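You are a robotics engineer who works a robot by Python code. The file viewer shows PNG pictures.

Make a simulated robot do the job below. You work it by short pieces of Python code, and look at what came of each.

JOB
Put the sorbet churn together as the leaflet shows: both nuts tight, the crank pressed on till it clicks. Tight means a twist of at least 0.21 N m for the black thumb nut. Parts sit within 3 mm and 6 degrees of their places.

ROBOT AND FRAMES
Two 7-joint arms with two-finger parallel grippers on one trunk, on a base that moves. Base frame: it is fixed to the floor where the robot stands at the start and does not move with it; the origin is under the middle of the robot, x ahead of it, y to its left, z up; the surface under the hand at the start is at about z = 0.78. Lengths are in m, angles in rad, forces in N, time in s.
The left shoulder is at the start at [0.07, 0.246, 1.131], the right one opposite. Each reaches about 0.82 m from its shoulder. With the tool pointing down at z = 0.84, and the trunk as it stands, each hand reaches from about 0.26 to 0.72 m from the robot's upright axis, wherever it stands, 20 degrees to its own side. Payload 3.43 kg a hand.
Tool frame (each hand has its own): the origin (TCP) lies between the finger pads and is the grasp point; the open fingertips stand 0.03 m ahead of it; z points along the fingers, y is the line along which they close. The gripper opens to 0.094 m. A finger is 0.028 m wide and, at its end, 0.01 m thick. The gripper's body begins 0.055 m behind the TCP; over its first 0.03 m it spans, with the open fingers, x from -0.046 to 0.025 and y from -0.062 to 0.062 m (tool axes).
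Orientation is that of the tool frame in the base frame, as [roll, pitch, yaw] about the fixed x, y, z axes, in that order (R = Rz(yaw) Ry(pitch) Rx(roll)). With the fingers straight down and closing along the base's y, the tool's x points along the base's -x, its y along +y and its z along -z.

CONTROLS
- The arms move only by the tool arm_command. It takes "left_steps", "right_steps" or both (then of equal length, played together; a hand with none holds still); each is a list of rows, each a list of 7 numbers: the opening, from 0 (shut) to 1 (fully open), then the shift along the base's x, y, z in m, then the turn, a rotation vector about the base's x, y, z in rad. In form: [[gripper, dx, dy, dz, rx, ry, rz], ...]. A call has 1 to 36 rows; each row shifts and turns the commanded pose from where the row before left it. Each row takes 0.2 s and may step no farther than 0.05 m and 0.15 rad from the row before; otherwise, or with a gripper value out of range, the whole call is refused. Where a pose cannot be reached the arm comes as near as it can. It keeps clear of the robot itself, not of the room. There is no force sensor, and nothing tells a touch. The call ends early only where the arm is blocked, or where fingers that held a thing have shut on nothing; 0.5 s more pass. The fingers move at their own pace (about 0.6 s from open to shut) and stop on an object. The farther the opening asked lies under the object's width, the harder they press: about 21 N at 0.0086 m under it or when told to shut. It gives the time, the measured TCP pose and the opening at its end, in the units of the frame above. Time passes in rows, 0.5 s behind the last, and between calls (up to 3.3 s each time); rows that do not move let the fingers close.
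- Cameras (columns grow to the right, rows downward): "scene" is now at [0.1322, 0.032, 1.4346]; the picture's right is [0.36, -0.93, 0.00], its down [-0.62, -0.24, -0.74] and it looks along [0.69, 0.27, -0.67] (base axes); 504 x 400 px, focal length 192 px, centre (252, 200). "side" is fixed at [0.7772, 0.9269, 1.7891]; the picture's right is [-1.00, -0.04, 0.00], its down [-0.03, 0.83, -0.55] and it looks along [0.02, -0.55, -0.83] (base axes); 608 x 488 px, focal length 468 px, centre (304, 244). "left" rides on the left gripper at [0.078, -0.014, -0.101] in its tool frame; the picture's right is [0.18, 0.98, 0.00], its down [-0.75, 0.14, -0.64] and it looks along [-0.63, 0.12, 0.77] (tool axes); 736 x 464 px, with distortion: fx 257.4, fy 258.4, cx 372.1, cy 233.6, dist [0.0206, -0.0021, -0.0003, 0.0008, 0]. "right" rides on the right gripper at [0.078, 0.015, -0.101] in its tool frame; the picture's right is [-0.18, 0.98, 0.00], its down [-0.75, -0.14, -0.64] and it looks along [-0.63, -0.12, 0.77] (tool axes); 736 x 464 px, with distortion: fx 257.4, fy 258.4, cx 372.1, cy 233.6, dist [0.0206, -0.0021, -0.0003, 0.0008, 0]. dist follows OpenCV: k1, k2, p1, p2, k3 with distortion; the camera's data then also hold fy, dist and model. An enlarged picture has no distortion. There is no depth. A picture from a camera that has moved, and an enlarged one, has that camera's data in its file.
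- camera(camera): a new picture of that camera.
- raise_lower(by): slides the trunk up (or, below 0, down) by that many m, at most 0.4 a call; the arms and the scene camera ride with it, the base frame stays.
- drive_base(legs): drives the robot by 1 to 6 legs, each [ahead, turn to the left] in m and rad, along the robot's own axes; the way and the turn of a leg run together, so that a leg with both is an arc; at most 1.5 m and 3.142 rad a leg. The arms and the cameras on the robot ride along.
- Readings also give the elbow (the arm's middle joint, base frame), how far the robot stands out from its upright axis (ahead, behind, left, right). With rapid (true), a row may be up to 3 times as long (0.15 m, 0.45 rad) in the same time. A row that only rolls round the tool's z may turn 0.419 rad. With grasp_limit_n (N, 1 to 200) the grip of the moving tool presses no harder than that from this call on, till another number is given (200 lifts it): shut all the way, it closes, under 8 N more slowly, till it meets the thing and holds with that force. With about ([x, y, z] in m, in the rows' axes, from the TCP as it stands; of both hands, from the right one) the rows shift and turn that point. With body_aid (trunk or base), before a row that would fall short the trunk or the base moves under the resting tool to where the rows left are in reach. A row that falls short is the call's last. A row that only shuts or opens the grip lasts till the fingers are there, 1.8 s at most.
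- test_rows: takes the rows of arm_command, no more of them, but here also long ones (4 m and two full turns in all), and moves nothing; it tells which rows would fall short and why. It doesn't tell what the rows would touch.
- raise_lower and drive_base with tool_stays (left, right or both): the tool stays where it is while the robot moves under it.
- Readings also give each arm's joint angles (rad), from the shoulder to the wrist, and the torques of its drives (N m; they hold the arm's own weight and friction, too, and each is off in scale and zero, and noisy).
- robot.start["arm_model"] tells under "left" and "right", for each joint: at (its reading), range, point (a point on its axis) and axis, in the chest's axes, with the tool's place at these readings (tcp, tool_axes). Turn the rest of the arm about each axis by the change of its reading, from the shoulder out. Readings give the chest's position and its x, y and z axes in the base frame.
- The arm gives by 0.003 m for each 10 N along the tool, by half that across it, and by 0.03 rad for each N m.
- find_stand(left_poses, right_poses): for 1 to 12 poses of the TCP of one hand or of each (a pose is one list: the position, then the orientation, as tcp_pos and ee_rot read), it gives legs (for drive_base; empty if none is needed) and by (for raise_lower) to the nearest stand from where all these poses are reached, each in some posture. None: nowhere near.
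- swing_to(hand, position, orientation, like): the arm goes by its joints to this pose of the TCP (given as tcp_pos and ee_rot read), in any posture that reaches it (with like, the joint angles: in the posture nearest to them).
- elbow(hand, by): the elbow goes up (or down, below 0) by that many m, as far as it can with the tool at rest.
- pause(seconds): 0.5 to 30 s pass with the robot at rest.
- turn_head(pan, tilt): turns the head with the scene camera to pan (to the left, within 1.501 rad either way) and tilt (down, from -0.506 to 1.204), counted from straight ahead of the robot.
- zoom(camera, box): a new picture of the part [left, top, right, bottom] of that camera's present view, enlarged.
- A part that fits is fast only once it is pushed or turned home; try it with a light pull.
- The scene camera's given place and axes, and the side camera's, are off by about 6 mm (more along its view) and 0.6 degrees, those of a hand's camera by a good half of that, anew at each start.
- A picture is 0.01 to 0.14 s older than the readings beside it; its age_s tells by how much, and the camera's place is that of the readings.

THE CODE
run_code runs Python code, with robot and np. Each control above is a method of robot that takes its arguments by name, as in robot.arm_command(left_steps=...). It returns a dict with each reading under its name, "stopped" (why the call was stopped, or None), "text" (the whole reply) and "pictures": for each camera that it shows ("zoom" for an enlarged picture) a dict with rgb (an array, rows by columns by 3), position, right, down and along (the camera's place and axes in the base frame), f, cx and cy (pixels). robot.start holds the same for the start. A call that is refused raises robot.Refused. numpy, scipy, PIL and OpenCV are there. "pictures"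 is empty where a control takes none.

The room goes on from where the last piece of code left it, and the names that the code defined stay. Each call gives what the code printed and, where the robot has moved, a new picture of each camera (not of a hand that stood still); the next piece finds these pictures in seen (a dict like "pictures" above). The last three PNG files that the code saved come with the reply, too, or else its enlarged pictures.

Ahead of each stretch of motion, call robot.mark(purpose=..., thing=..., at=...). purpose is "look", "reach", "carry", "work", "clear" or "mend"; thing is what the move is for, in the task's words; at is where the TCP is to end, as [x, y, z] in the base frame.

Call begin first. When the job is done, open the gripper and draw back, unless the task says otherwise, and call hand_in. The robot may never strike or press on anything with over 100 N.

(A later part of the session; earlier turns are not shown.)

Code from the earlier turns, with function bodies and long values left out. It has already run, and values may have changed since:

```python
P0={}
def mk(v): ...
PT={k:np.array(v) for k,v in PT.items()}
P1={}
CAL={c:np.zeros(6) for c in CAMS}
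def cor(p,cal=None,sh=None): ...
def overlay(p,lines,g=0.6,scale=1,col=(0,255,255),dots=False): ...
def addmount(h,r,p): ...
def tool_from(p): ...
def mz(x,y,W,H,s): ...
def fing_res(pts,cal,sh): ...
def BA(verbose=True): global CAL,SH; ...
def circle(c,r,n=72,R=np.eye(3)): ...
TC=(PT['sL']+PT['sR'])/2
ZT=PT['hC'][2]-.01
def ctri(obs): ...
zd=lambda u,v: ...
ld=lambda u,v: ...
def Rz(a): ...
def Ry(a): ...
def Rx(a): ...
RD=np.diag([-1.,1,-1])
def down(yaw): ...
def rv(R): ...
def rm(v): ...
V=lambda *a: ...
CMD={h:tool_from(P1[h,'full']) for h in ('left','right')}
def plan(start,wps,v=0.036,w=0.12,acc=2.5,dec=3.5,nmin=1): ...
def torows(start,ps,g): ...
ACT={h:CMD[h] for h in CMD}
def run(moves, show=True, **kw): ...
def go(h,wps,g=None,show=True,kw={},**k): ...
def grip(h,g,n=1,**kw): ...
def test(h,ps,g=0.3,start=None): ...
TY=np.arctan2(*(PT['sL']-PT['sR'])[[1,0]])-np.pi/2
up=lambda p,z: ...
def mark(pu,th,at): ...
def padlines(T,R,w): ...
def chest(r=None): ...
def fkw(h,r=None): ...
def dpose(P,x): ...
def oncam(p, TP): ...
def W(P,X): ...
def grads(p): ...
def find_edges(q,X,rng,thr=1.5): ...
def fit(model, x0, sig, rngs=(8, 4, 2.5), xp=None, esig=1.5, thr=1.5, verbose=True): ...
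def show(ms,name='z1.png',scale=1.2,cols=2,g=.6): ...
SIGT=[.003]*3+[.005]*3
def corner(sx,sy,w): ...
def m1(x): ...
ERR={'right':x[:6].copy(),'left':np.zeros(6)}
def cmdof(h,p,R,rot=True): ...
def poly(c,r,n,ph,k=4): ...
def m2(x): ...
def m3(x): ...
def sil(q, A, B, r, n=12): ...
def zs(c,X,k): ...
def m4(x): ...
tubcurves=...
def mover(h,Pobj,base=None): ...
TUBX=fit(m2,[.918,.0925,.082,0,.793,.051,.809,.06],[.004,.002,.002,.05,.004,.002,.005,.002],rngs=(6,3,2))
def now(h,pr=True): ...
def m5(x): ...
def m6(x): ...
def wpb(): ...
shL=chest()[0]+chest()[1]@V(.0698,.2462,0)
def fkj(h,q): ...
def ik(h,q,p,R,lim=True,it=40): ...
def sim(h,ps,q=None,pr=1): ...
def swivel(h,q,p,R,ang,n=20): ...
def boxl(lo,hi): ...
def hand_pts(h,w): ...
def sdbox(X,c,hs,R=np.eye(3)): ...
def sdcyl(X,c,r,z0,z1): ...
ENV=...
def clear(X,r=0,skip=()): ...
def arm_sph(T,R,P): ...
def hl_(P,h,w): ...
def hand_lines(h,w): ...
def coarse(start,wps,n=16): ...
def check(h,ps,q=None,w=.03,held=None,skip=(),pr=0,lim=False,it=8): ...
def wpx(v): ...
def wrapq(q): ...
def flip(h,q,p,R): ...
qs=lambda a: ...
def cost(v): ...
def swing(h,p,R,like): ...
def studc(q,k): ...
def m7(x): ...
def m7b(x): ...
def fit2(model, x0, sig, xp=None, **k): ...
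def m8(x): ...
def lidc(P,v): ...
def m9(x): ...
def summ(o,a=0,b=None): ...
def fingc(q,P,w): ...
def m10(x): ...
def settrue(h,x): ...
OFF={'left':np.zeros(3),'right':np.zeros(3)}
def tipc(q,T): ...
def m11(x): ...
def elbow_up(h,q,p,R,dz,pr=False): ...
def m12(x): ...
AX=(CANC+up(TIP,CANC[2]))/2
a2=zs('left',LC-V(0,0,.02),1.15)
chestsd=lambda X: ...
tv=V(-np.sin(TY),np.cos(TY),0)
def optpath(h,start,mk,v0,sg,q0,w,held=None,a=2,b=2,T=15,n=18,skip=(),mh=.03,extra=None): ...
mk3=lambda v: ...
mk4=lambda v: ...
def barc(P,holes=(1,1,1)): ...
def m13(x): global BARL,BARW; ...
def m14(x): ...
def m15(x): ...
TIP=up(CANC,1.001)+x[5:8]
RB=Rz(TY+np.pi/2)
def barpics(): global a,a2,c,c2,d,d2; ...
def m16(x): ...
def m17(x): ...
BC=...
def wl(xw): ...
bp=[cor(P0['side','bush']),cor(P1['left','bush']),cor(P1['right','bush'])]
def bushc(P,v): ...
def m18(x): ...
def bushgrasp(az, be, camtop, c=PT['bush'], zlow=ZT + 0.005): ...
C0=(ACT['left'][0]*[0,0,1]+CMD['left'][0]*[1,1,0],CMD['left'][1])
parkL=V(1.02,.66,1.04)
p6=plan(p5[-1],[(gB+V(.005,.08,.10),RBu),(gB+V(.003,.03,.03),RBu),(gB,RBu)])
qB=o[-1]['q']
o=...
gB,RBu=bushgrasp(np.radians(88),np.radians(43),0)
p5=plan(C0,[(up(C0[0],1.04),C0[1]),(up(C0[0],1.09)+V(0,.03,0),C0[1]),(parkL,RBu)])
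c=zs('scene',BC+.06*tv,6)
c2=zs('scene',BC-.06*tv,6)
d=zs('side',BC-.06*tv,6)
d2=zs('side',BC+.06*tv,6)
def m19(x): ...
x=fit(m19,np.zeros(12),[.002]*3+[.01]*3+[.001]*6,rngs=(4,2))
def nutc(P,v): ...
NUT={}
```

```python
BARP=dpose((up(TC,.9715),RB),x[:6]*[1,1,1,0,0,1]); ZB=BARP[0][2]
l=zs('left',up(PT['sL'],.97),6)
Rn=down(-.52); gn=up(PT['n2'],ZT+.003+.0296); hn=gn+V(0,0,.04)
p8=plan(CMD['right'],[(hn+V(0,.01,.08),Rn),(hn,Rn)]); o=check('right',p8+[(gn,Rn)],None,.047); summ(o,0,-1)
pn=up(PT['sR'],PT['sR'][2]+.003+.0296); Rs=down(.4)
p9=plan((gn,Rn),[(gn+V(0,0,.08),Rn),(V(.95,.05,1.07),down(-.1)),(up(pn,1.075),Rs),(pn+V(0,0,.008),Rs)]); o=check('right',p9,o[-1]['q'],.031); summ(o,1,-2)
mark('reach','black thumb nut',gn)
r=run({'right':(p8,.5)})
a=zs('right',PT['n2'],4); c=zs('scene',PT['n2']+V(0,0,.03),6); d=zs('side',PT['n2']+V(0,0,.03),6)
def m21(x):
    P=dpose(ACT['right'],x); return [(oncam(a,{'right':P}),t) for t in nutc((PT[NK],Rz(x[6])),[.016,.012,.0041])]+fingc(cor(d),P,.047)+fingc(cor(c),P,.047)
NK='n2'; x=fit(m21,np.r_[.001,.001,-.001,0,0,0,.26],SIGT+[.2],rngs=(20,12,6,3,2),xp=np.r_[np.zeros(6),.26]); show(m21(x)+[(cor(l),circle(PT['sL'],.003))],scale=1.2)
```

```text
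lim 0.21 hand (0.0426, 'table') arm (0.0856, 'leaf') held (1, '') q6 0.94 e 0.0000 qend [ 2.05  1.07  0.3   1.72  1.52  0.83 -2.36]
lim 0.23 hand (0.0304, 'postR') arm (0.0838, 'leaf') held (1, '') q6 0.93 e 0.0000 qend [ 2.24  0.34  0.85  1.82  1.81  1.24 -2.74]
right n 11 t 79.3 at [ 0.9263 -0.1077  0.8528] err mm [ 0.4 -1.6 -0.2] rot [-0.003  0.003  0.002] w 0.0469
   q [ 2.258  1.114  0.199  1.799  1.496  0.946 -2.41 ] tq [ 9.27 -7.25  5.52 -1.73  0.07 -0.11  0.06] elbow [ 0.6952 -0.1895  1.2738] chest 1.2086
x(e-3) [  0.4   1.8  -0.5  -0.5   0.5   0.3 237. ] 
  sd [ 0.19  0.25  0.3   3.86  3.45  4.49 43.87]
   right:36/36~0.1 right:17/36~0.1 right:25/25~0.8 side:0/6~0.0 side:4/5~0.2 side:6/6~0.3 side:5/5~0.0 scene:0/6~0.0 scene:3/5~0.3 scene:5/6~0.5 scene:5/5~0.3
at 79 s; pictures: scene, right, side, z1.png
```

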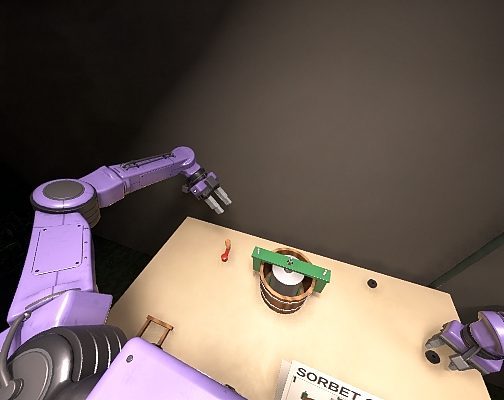

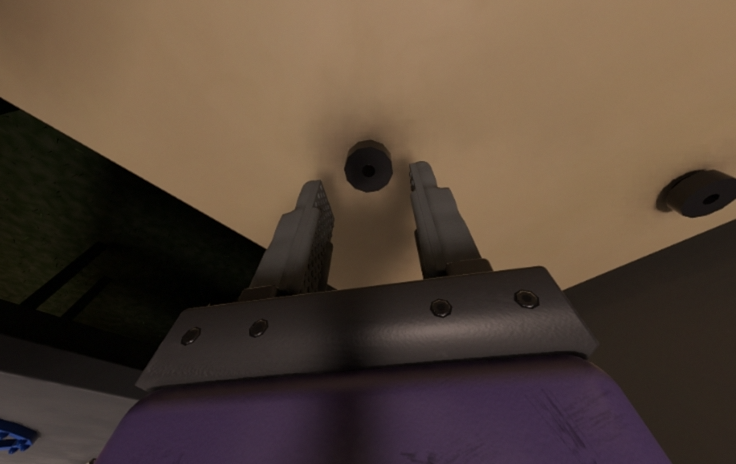

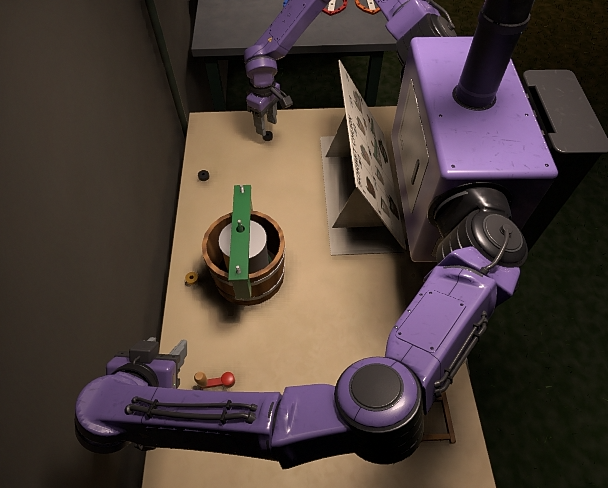

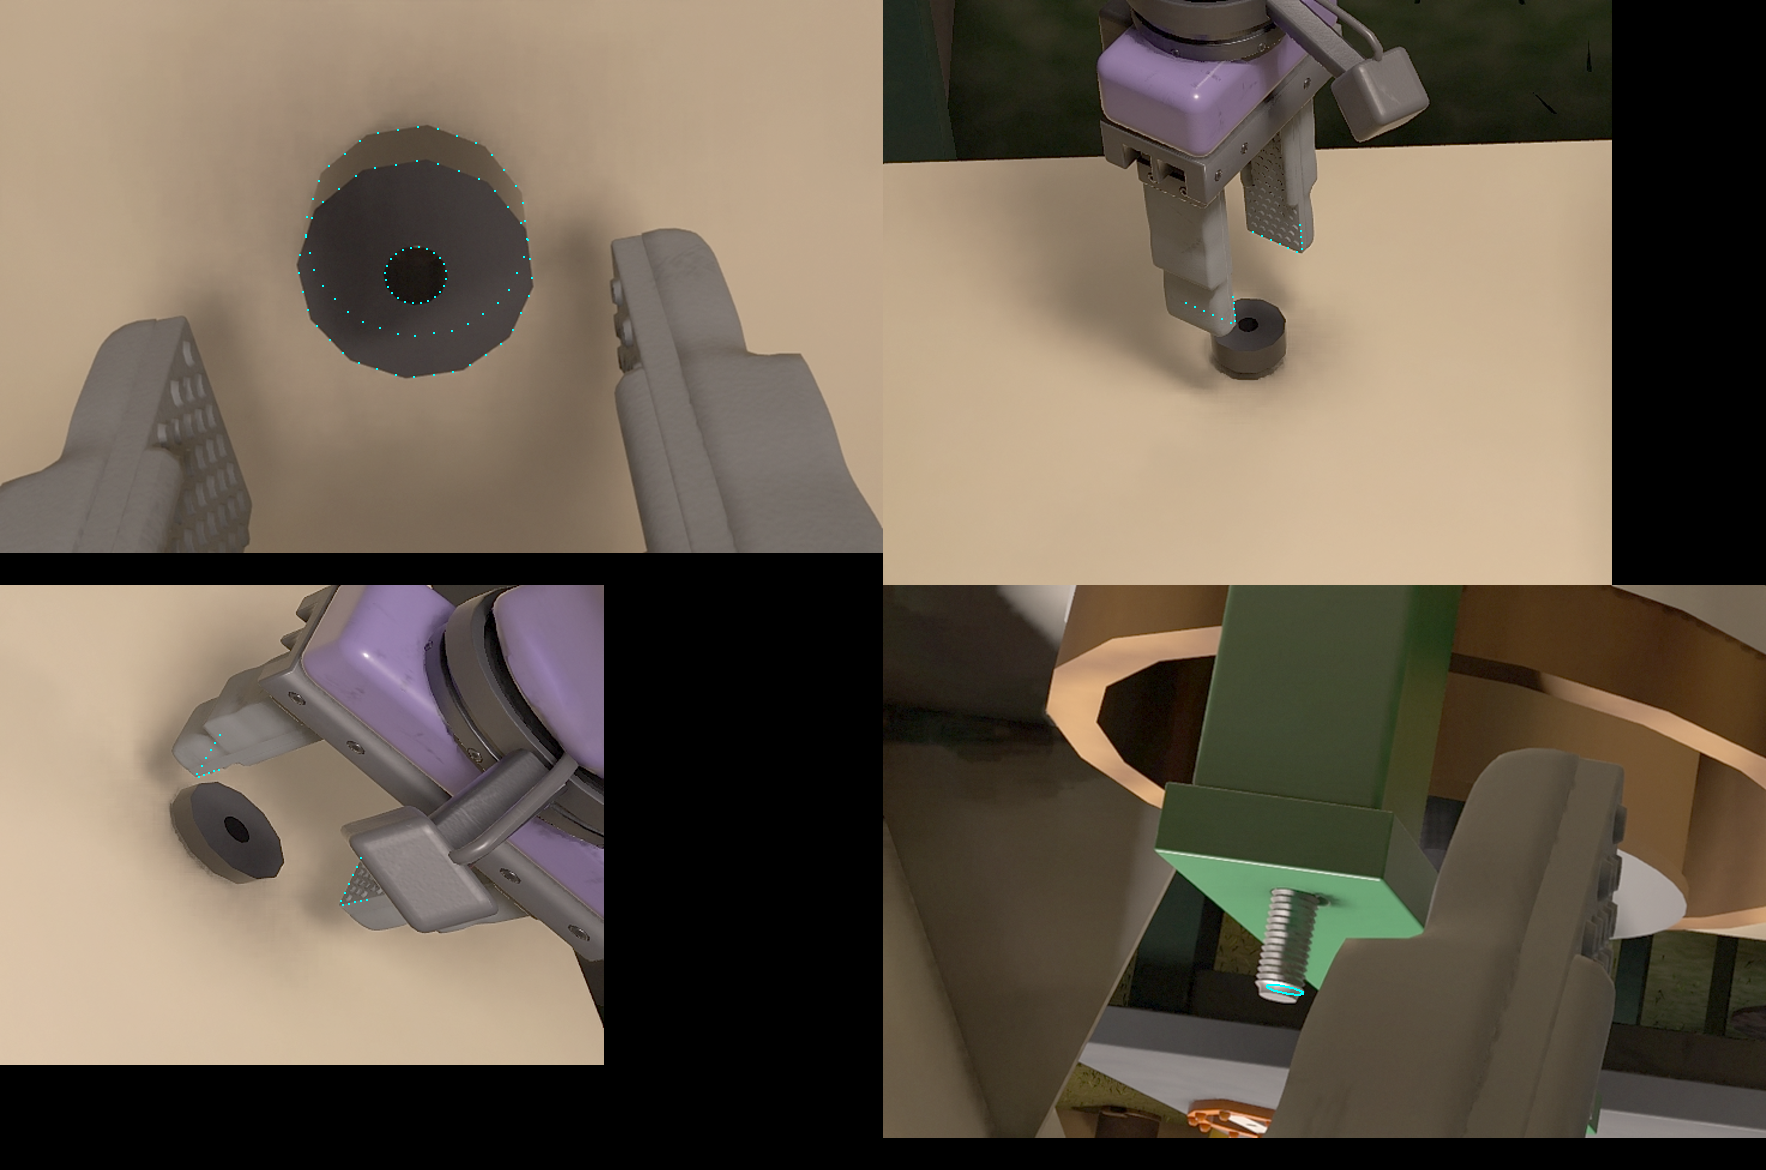

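```python
settrue('right',x); Rn=down(-.5236+x[6]-.2618); gnc=gn-OFF['right']
r=go('right',[(gnc,Rn)],v=.014)
r=grip('right',0.0); assert .027<r['right_gripper_width']<.034
mark('carry','black thumb nut',pn)
Rs=down(.5)
p9=plan(CMD['right'],[(gn+V(0,0,.08),Rn),(V(.95,.05,1.07),down(-.1)),(up(pn,1.08),Rs),(pn+V(-.001,0,.009),Rs)],dec=4.5)
r=run({'right':(p9,0.0)})
NV=[.016,.012,.0041]
def nutpics(k,side=True):
    global a,a2,c,d
    X=ACT['right'][0]-V(0,0,.017); a=zs('right',X,3.5); a2=zs('right',X-V(0,0,.02),1.15); c=zs('scene',X,7); d=zs('side',X,7)
def m22(x):
    P=dpose(ACT['right'],x); TP={'right':P}; N=dpose((NC,Rz(NPH)),x[6:12]); q2=oncam(a2,TP)
    return [(oncam(a,TP),t) for t in nutc(N,NV)+barc(BARP,(0,0,0))]+[(q2,t) for t in tubcurves(TUBX)[:2]+barc(BARP,(0,1,0))+[circle(up(AX,.9337),.052)]]+[(cor(p),t) for p in (c,d) for t in nutc(N,NV)]
NC=ACT['right'][0]+V(0,.001,-.0175); NPH=.5+.2618; nutpics('sR')
x=fit(m22,np.r_[ERR['right'][:3],np.zeros(9)],SIGT+[.003]*3+[.01,.01,.05],rngs=(16,10,6,3,2),xp=np.zeros(12)); show(m22(x),scale=1.2); print(NC+x[6:9]-PT['sR'])
P_=dpose(ACT['right'],x); print('nut in tool',(NC+x[6:9]-P_[0])@P_[1])
```

```text
right n 6 t 80.9 at [ 0.925  -0.1084  0.8132] err mm [-0.1 -2.3 -0.6] rot [ 0.001 -0.002  0.001] w 0.0469
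   q [ 2.068  1.079  0.281  1.731  1.515  0.834 -2.335] tq [ 9.27 -6.01  5.35 -1.95  0.21 -0.09  0.01] elbow [ 0.7125 -0.183   1.2517] chest 1.2086
right n 1 t 81.5 at [ 0.9251 -0.1084  0.8129] err mm [ 0.1 -2.3 -0.8] rot [ 0.001 -0.002  0.001] w 0.0304
   q [ 2.068  1.077  0.283  1.73   1.517  0.834 -2.335] tq [10.1  -5.38  5.18 -1.35  0.04 -0.03  0.06] elbow [ 0.7125 -0.183   1.2517] chest 1.2086
right n 18 t 85.7 at [0.9407 0.2585 1.0318] err mm [ 0.4  0.8 -0.5] rot [0.002 0.001 0.003] w 0.0303
   q [ 2.255  0.339  0.848  1.826  1.824  1.239 -2.85 ] tq [12.6  -0.42  5.55 -4.39  0.09  0.06  0.  ] elbow [ 0.7945 -0.0062  1.3745] chest 1.2098
x(e-3) [ 0.7 -0.1 -0.8 -0.9  1.8 -1.5  1.1 -0.9  0.6 -3.5  4.5  0.7] 
  sd [ 0.22  0.17  0.34  1.92  1.93  1.73  0.17  0.15  0.28  7.14  6.17 36.49]
   right:23/36~0.2 right:14/36~0.2 right:22/25~0.7 right:4/25~0.0 right:7/25~0.6 right:4/6~0.6 right:0/6~0.0 right:46/80~0.2 right:50/80~0.0 right:19/25~0.7 right:17/25~0.0 right:24/25~0.1 right:5/6~0.3 right:4/6~0.8 right:47/73~0.2 scene:17/36~0.5 scene:10/36~0.5 scene:13/25~0.2 side:15/36~0.5 side:5/36~0.6 side:0/25~0.0
[0.0005 0.0009 0.0242]
nut in tool [-0.0004 -0.      0.0161]
at 86 s; pictures: scene, right, side, z1.png
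```

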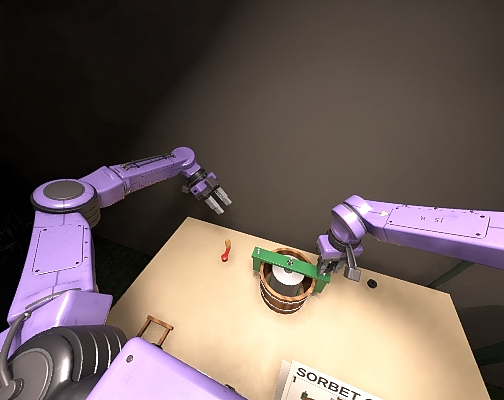

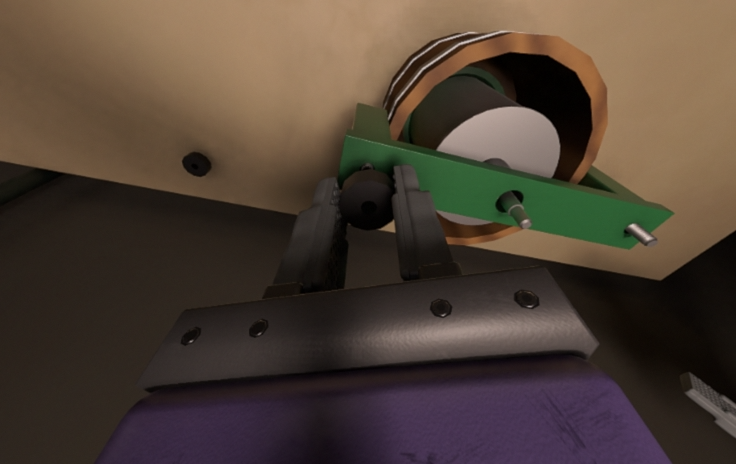

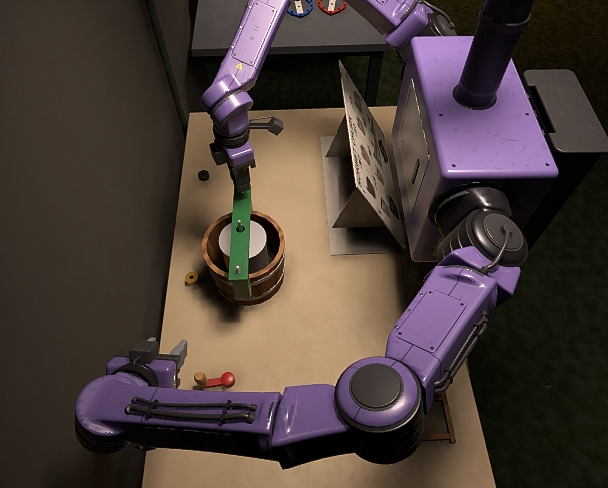

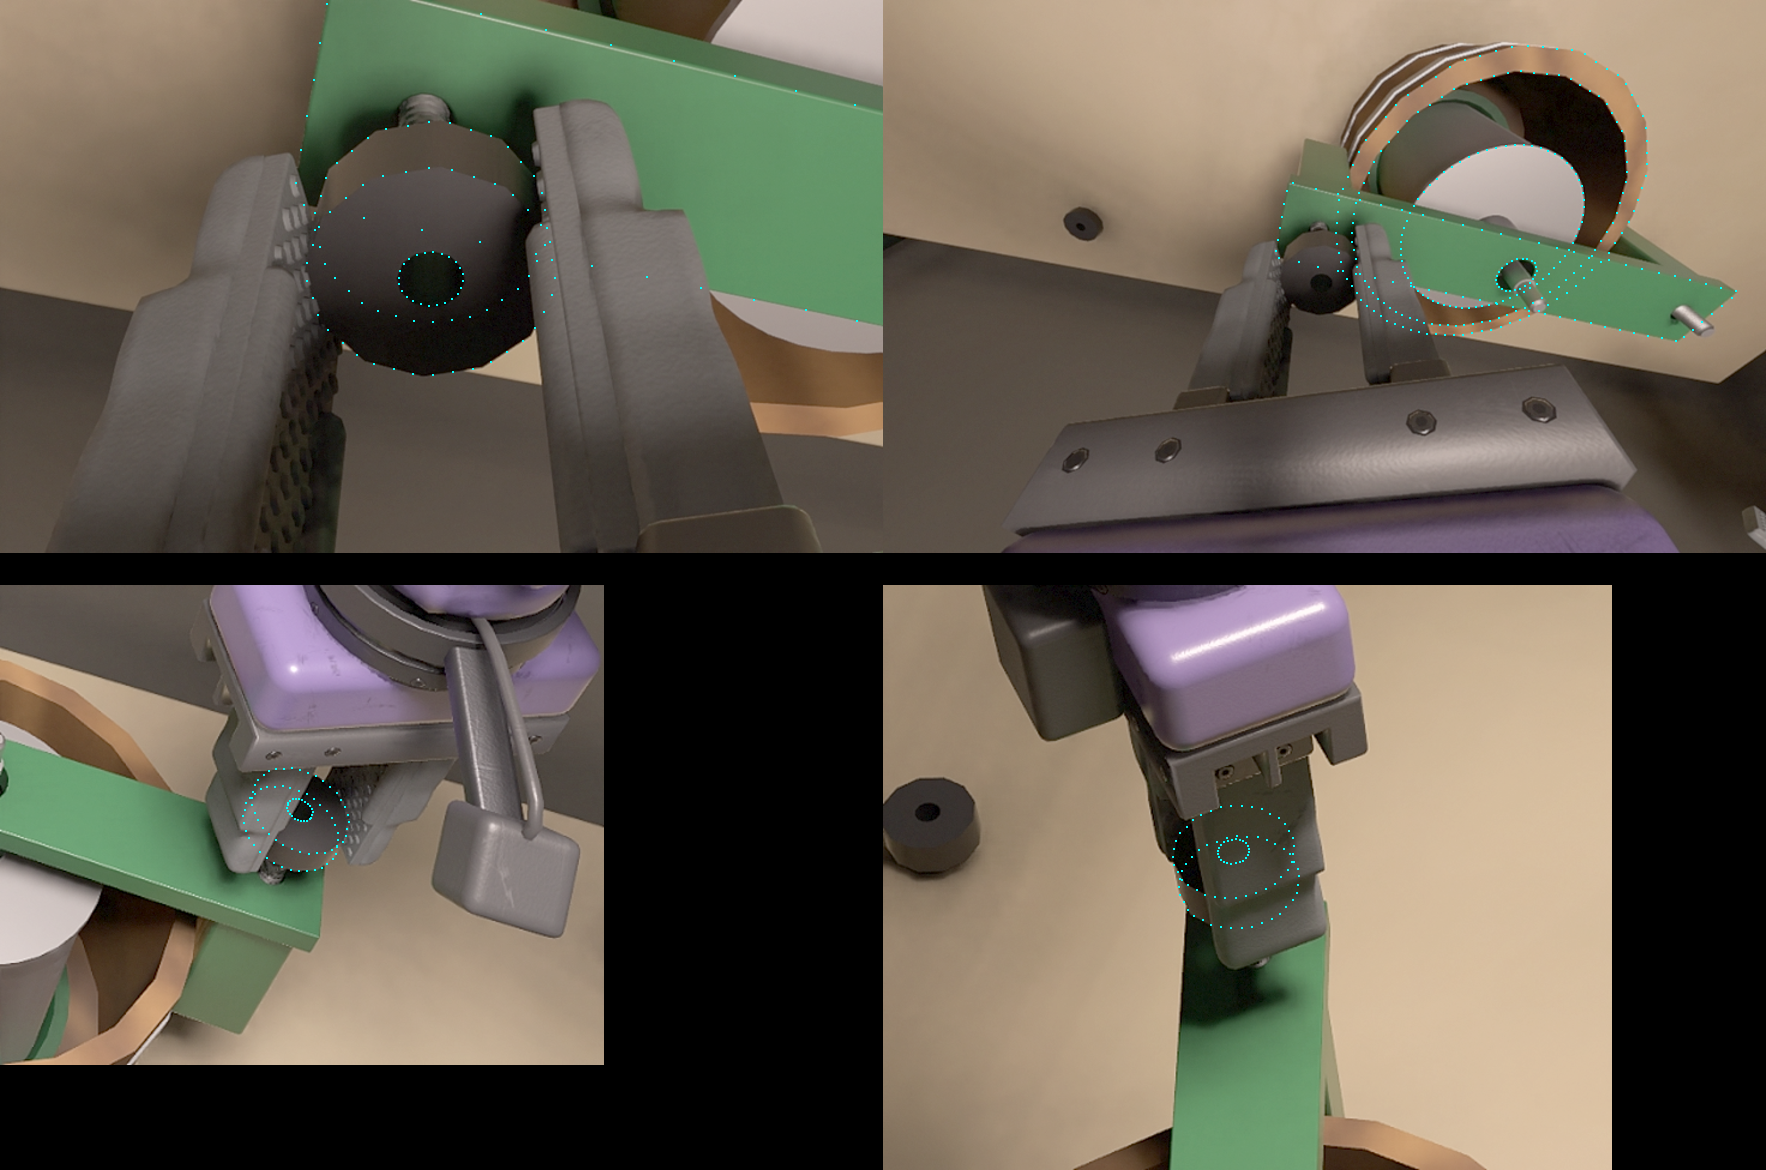

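```python
settrue('right',x); NT=(NC+x[6:9]-P_[0])@P_[1]; N0=NC+x[6:9]; mv=mover('right',(N0,np.eye(3))); SR=PT['sR']+V(.0001,0,.0001)
def yawof(R): return np.arctan2(-R[1,0],-R[0,0])
def measnut(S,name='z1.png',ph=None,verbose=False):
    global NC,NPH
    P0_=dpose(ACT['right'],np.r_[ERR['right'][:3],0,0,0]); NC=W(P0_,NT)[0]; NPH=yawof(ACT['right'][1])+.2618 if ph is None else ph; nutpics(0)
    x=fit(m22,np.r_[ERR['right'][:3],np.zeros(9)],SIGT+[.003]*3+[.01,.01,.1],rngs=(12,7,4,2),xp=np.zeros(12),verbose=verbose)
    if name: show(m22(x),name,scale=1.0)
    P=dpose(ACT['right'],x); N=NC+x[6:9]
    print('nut-stud mm',np.round(1e3*(N-S),1),'gap to bar %.1f'%(1e3*(N[2]-.016-ZB)),'in tool',np.round(1e3*(N-P[0])@P[1],1),'true-cmd',np.round(1e3*(P[0]-CMD['right'][0]),1),'tilt',np.round(x[9:12],3))
    return x,N,P
r=run({'right':([mv(up(SR,SR[2]+.016+h)) for h in (.0065,.004,.002,.0005,-.001,-.0025)],0.0)})
x,N,P=measnut(SR)
```

```text
right n 6 t 87.2 at [0.9415 0.256  1.0211] err mm [ 1.7 -0.8 -0.6] rot [0.001 0.001 0.002] w 0.0303
   q [ 2.238  0.34   0.84   1.831  1.812  1.216 -2.836] tq [12.64  0.22  5.37 -4.02  0.14 -0.09  0.1 ] elbow [ 0.7991 -0.003   1.371 ] chest 1.2098
nut-stud mm [ 0.5 -0.6 14.1] gap to bar 16.0 in tool [-0.5  0.  16.2] true-cmd [ 1.6  0.1 -0.5] tilt [-0.004  0.005 -0.008]
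at 87 s; pictures: scene, right, side, z1.png
```

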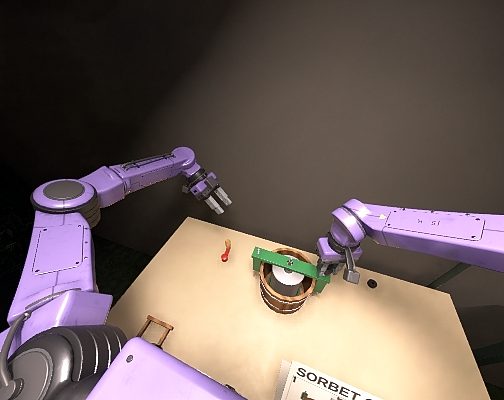

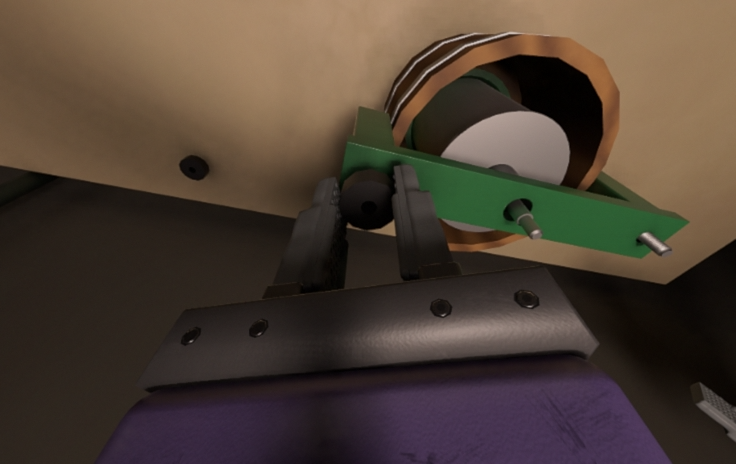

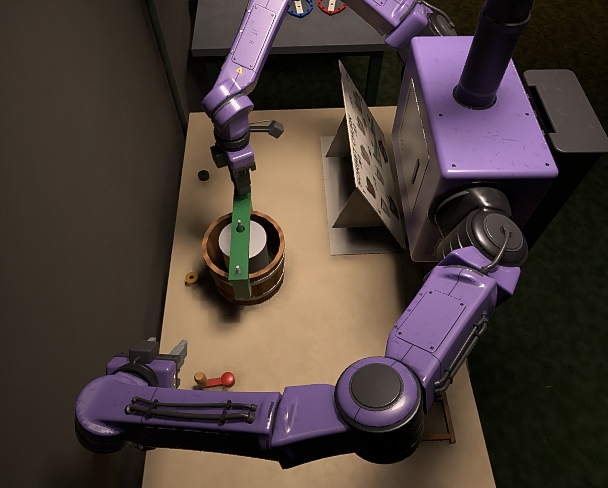

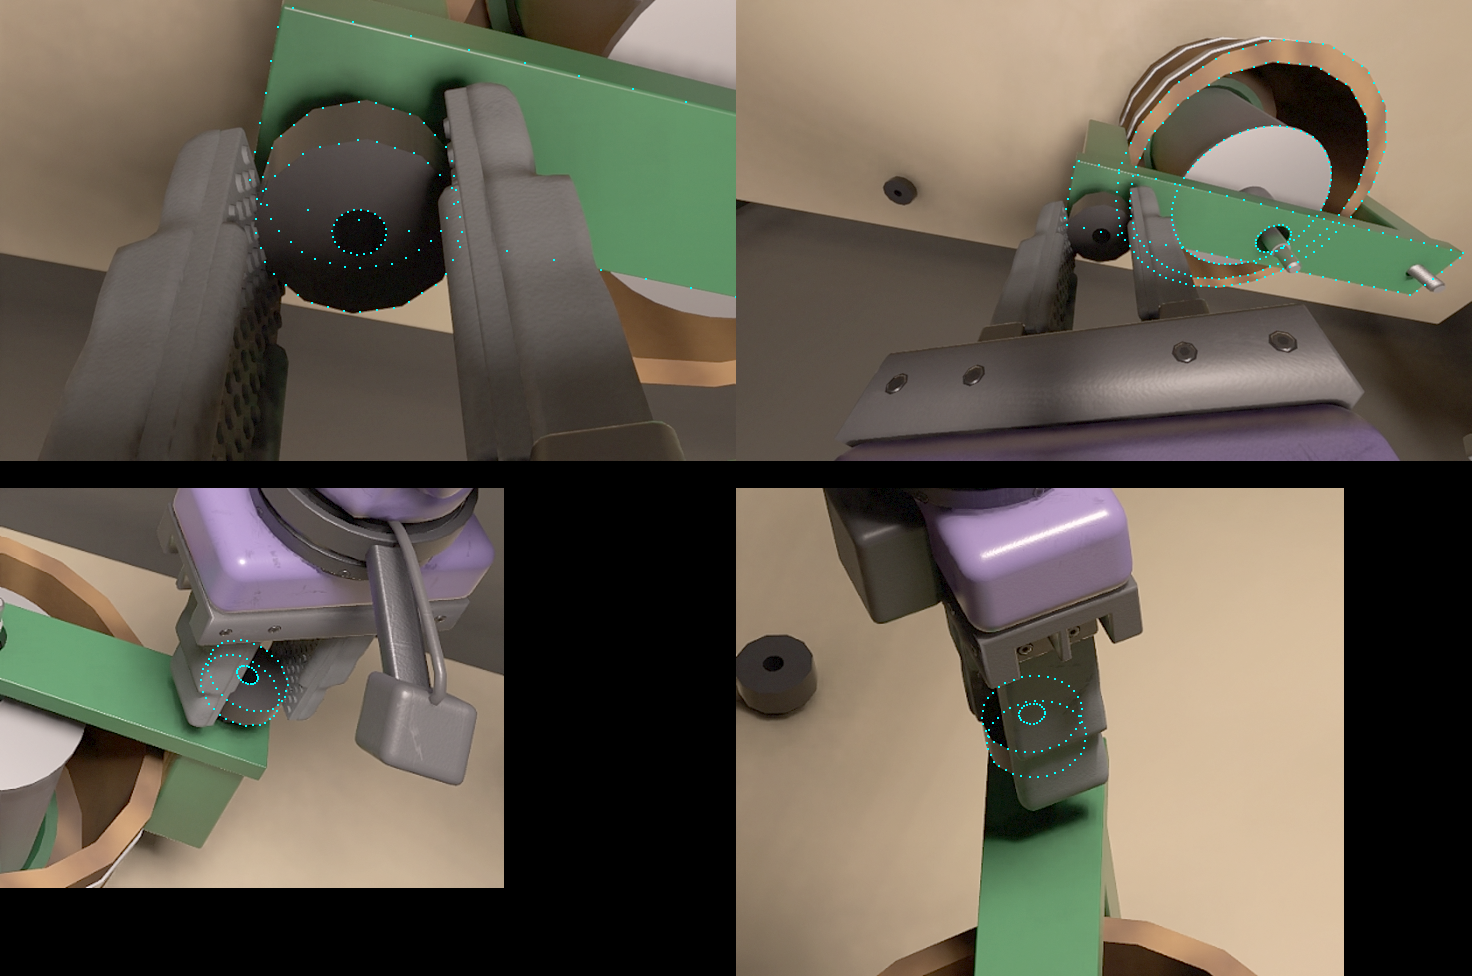

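```python
ERR['right']=x[:6].copy()
for i in range(4):
    C=CMD['right']; zprev=N[2]; dxy=(SR-N)*[.6,.6,0]
    r=run({'right':([(C[0]+dxy+V(0,0,-.0018),C[1]),(C[0]+dxy+V(0,0,-.0035),C[1])],0.0)})
    x,N,P=measnut(SR)
    if zprev-N[2]<.0024: break
```

```text
right n 2 t 87.9 at [0.9404 0.2557 1.0188] err mm [ 0.9 -1.4  0.6] rot [ 0.005 -0.002 -0.   ] w 0.0303
   q [ 2.234  0.342  0.836  1.84   1.805  1.206 -2.824] tq [11.01 -0.3   4.89 -2.96  0.32  0.26  0.11] elbow [ 0.7952 -0.0036  1.3675] chest 1.2099
nut-stud mm [-0.3 -0.7 10.4] gap to bar 12.3 in tool [-0.6  0.  16.3] true-cmd [ 1.  -0.5 -0.6] tilt [-0.003  0.003 -0.004]
right n 2 t 88.7 at [0.941  0.2562 1.0127] err mm [ 1.3 -1.3 -2. ] rot [0.001 0.002 0.002] w 0.0303
   q [ 2.222  0.333  0.836  1.829  1.803  1.203 -2.824] tq [12.91 -0.35  5.48 -4.08  0.04 -0.04  0.06] elbow [ 0.7972 -0.0011  1.3674] chest 1.2098
nut-stud mm [ 0.5 -0.3  6.3] gap to bar 8.1 in tool [-0.6 -0.  16.3] true-cmd [ 1.7 -0.4 -1.3] tilt [-0.004  0.006 -0.001]
right n 2 t 89.4 at [0.9407 0.2572 1.0117] err mm [ 1.3 -0.5  0.5] rot [ 0.002 -0.     0.002] w 0.0303
   q [ 2.22   0.335  0.834  1.833  1.799  1.197 -2.819] tq [11.37 -0.92  5.51 -4.14  0.27  0.01  0.09] elbow [ 0.7972 -0.0011  1.3674] chest 1.2099
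nut-stud mm [ 0.2 -0.4  4.8] gap to bar 6.6 in tool [-0.5  0.  16.3] true-cmd [ 1.6 -0.8  0.7] tilt [-0.002  0.002  0.002]
at 89 s; pictures: scene, right, side, z1.png
```

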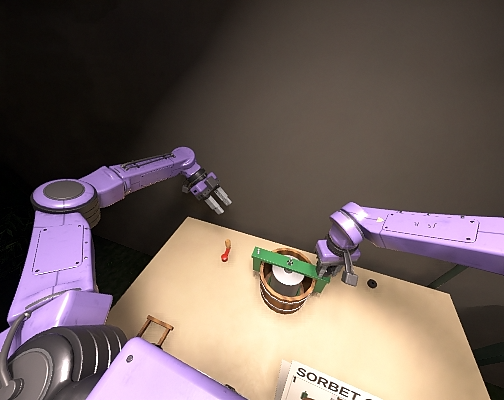

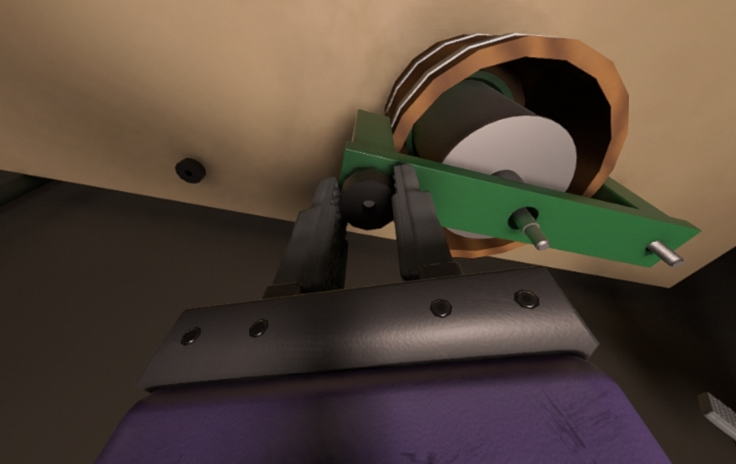

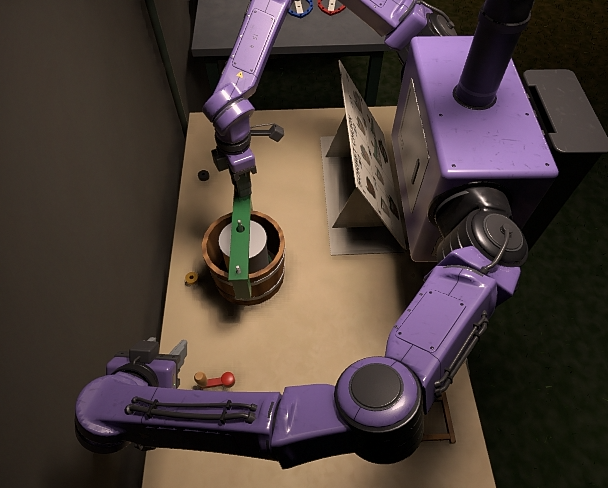

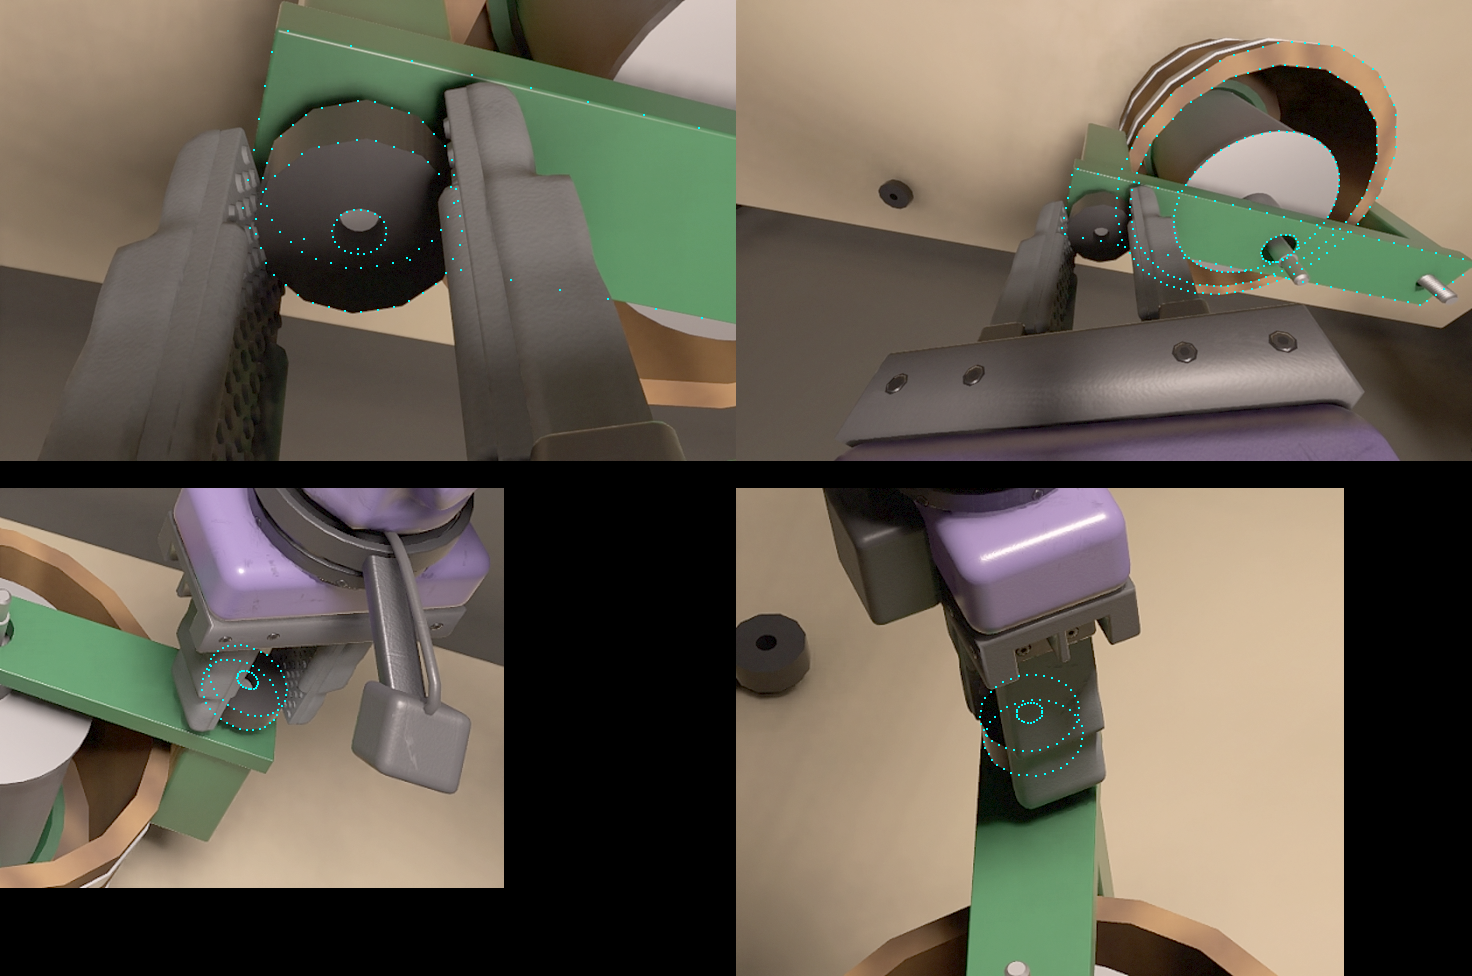

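```python
ERR['right']=x[:6].copy()
def turnps(C,ang,dp=np.zeros(3),w=.36):
    N_=1
    while True:
        i=np.arange(N_)+.5; sp=np.minimum(1,np.minimum((i+.3)/1.6,(N_-i+.2)/1.8))
        if sp.sum()*w>=abs(ang): break
        N_+=1
    return [(C[0]+np.array(dp)*u,Rz(ang*u)@C[1]) for u in np.cumsum(sp)/sp.sum()]
ps=turnps(CMD['right'],-5.76); o=check('right',ps,None,.031,pr=4); t=test('right',ps,0.0)
mark('work','black thumb nut',CMD['right'][0]-V(0,0,.0066))
try:
    r=run({'right':(turnps(CMD['right'],-2.88,V(0,0,-.0012)),0.0)})
except robot.Refused as e:
    print(e); r=run({'right':([(CMD['right'][0]-V(0,0,.001),CMD['right'][1])]+turnps((CMD['right'][0]-V(0,0,.001),CMD['right'][1]),-2.88),0.0)})
x,N,P=measnut(SR)
```

```text
0 [0.939 0.258 1.011] [ 2.22  0.32  0.83  1.83  1.81  1.18 -2.64] elb [0.8  0.   1.37] 0.000 lim 0.36 (0.0087, 'bar') (0.1052, 'postR') 
4 [0.939 0.258 1.011] [ 2.29  0.26  0.75  1.83  1.94  1.1  -1.3 ] elb [0.79 0.02 1.38] 0.000 lim 0.66 (0.0087, 'bar') (0.1052, 'postR') 
8 [0.939 0.258 1.011] [ 2.39  0.14  0.63  1.83  2.17  0.99 -0.01] elb [0.78 0.05 1.41] 0.000 lim 0.54 (0.0087, 'bar') (0.1052, 'postR') 
12 [0.939 0.258 1.011] [ 2.5  -0.04  0.49  1.83  2.53  0.87  1.16] elb [0.75 0.1  1.43] 0.000 lim 0.33 (0.0087, 'bar') (0.1052, 'postR') 
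16 [0.939 0.258 1.011] [ 2.61 -0.28  0.33  1.83  3.02  0.83  2.18] elb [0.72 0.16 1.43] 0.000 lim -0.15 (0.0087, 'bar') (0.1052, 'postR') 
17 [0.939 0.258 1.011] [ 2.62 -0.31  0.32  1.83  3.07  0.84  2.27] elb [0.72 0.17 1.43] 0.000 lim -0.20 (0.0087, 'bar') (0.1052, 'postR') 
every row is in reach
right n 10 t 91.9 at [0.9397 0.2574 1.0112] err mm [ 0.3 -0.3  1.2] rot [-0.002 -0.002  0.002] w 0.0303
   q [ 2.391  0.147  0.632  1.833  2.166  0.997 -0.049] tq [10.5   0.35  4.35 -2.97  0.5  -0.12  0.11] elbow [0.7726 0.045  1.4057] chest 1.2093
nut-stud mm [-0.2  0.1  4.8] gap to bar 6.7 in tool [-0.5  0.1 16.1] true-cmd [2.  0.4 1.7] tilt [-0.001 -0.003  0.002]
at 92 s; pictures: scene, right, side, z1.png
```

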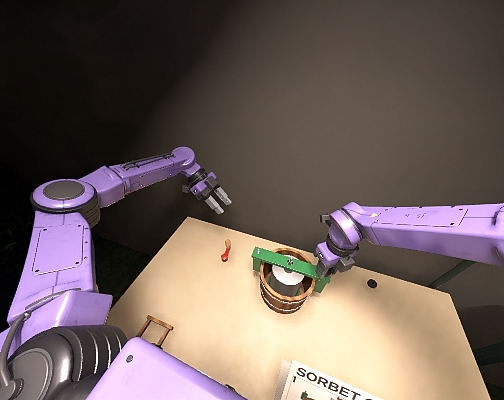

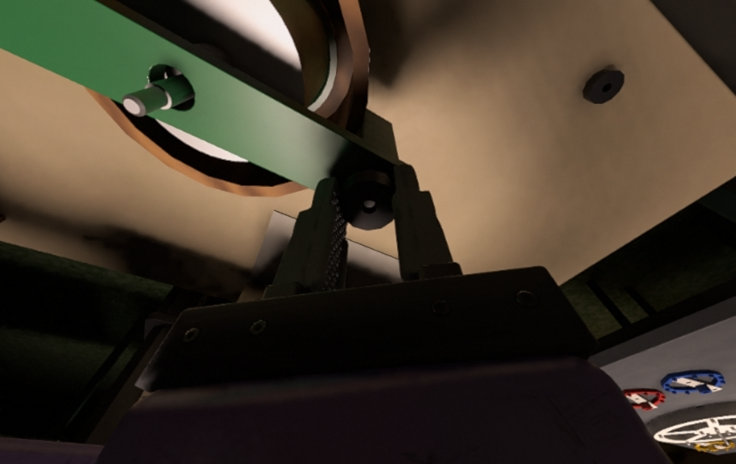

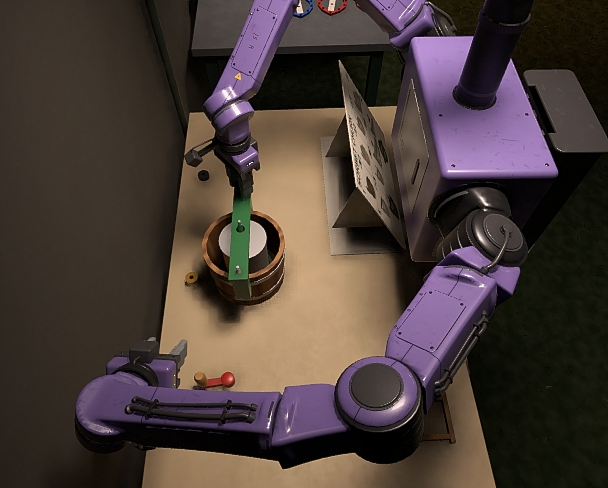

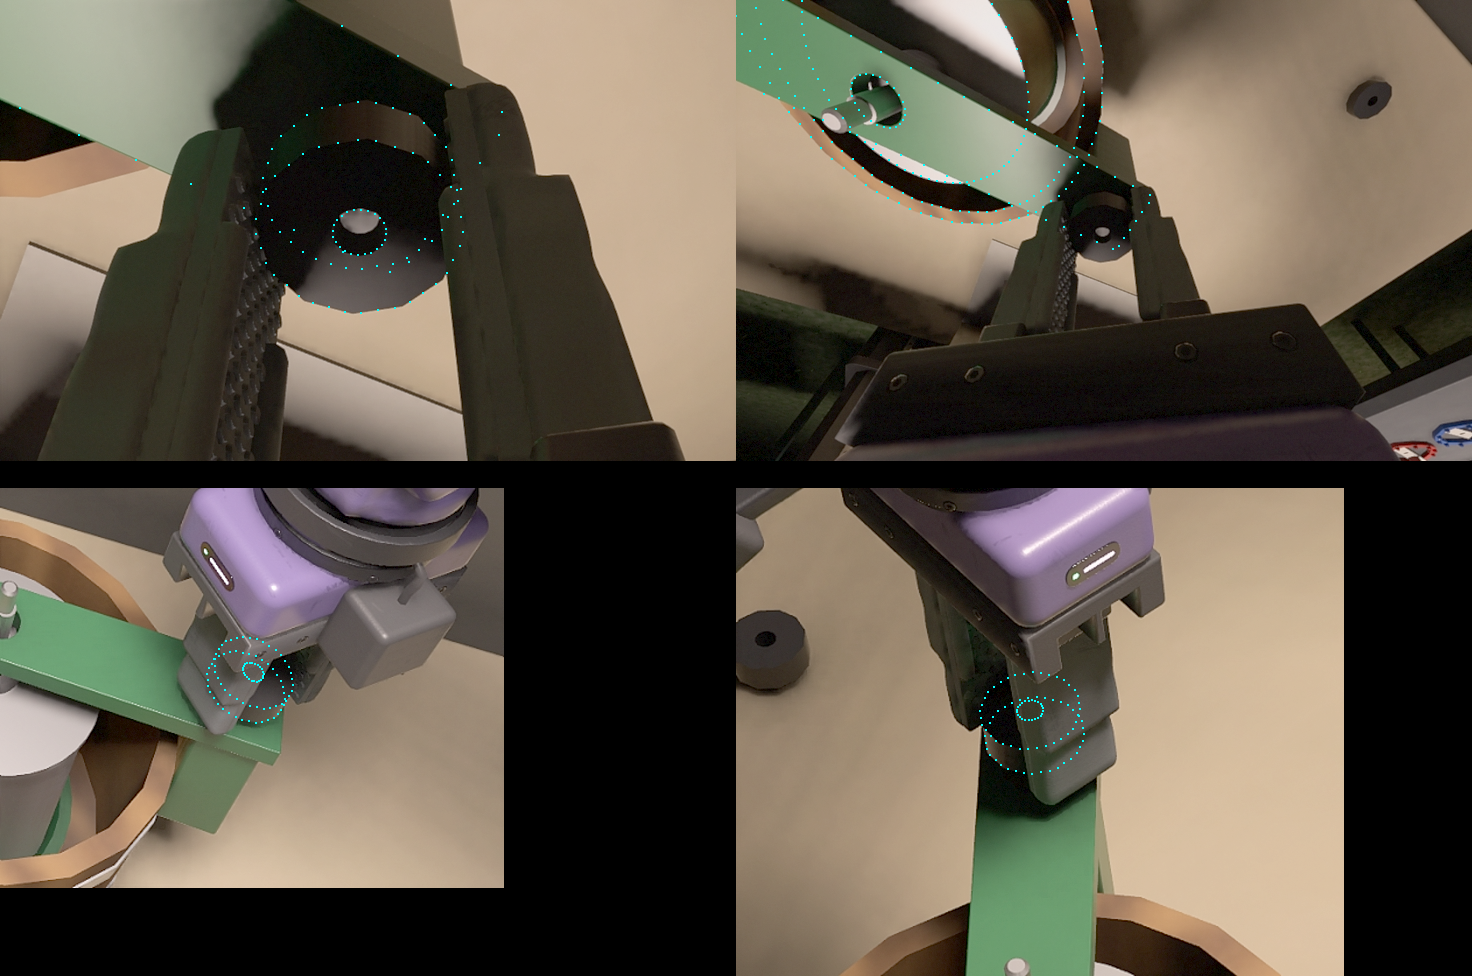

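```python
def studin(p,guess,name=None):
    # stud top relative to the nut's top (m, + = stands out), from the hand camera alone
    P=tool_from(p); q=cor(p,CAL,{}); Nw=W(P,NT)[0]; Rw=P[1]@RD
    def m(x):
        N=(Nw+Rw@x[:3],Rw@Rz(.2618+x[3])); return [(q,t) for t in nutc(N,NV)[:(3 if guess<-.001 else 2)]]+[(q,W(N,circle([0,0,x[4]],.0029,32)))]
    x=fit(m,[0,0,0,0,guess],[.001,.001,.001,.15,.003],rngs=(12,6,3,2),verbose=False,thr=1.0)
    if name: show(m(x),name,scale=1.2,g=.45)
    return x
print(studin(a,-.004))
ERR['right']=x[:6].copy(); YAW0=.5; TURN=2.88
r=run({'right':(turnps(CMD['right'],-(5.236-2.88),V(0,0,-.0002)),0.0)}); TURN=5.236
x,N,P=measnut(SR); e=zs('right',N,6); print(studin(e,-.0035,'z2.png'))
```

```text
[-0.0001  0.0001  0.0002 -0.0203 -0.004 ]
right n 8 t 94.0 at [0.9409 0.2586 1.013 ] err mm [1.5 0.9 3.2] rot [-0.003  0.002  0.003] w 0.0303
   q [2.473 0.014 0.525 1.827 2.424 0.909 2.176] tq [ 9.61  1.43  3.69 -4.51  0.43 -0.19  0.09] elbow [0.7589 0.0813 1.4216] chest 1.2095
nut-stud mm [ 0.  -0.2  3.7] gap to bar 5.5 in tool [-0.5 -0.1 16.3] true-cmd [ 1.9 -0.6  0.9] tilt [-0.004  0.     0.004]
[-0.0004  0.0001  0.0005 -0.0182 -0.0022]
at 94 s; pictures: scene, right, side, z1.png, z2.png
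```

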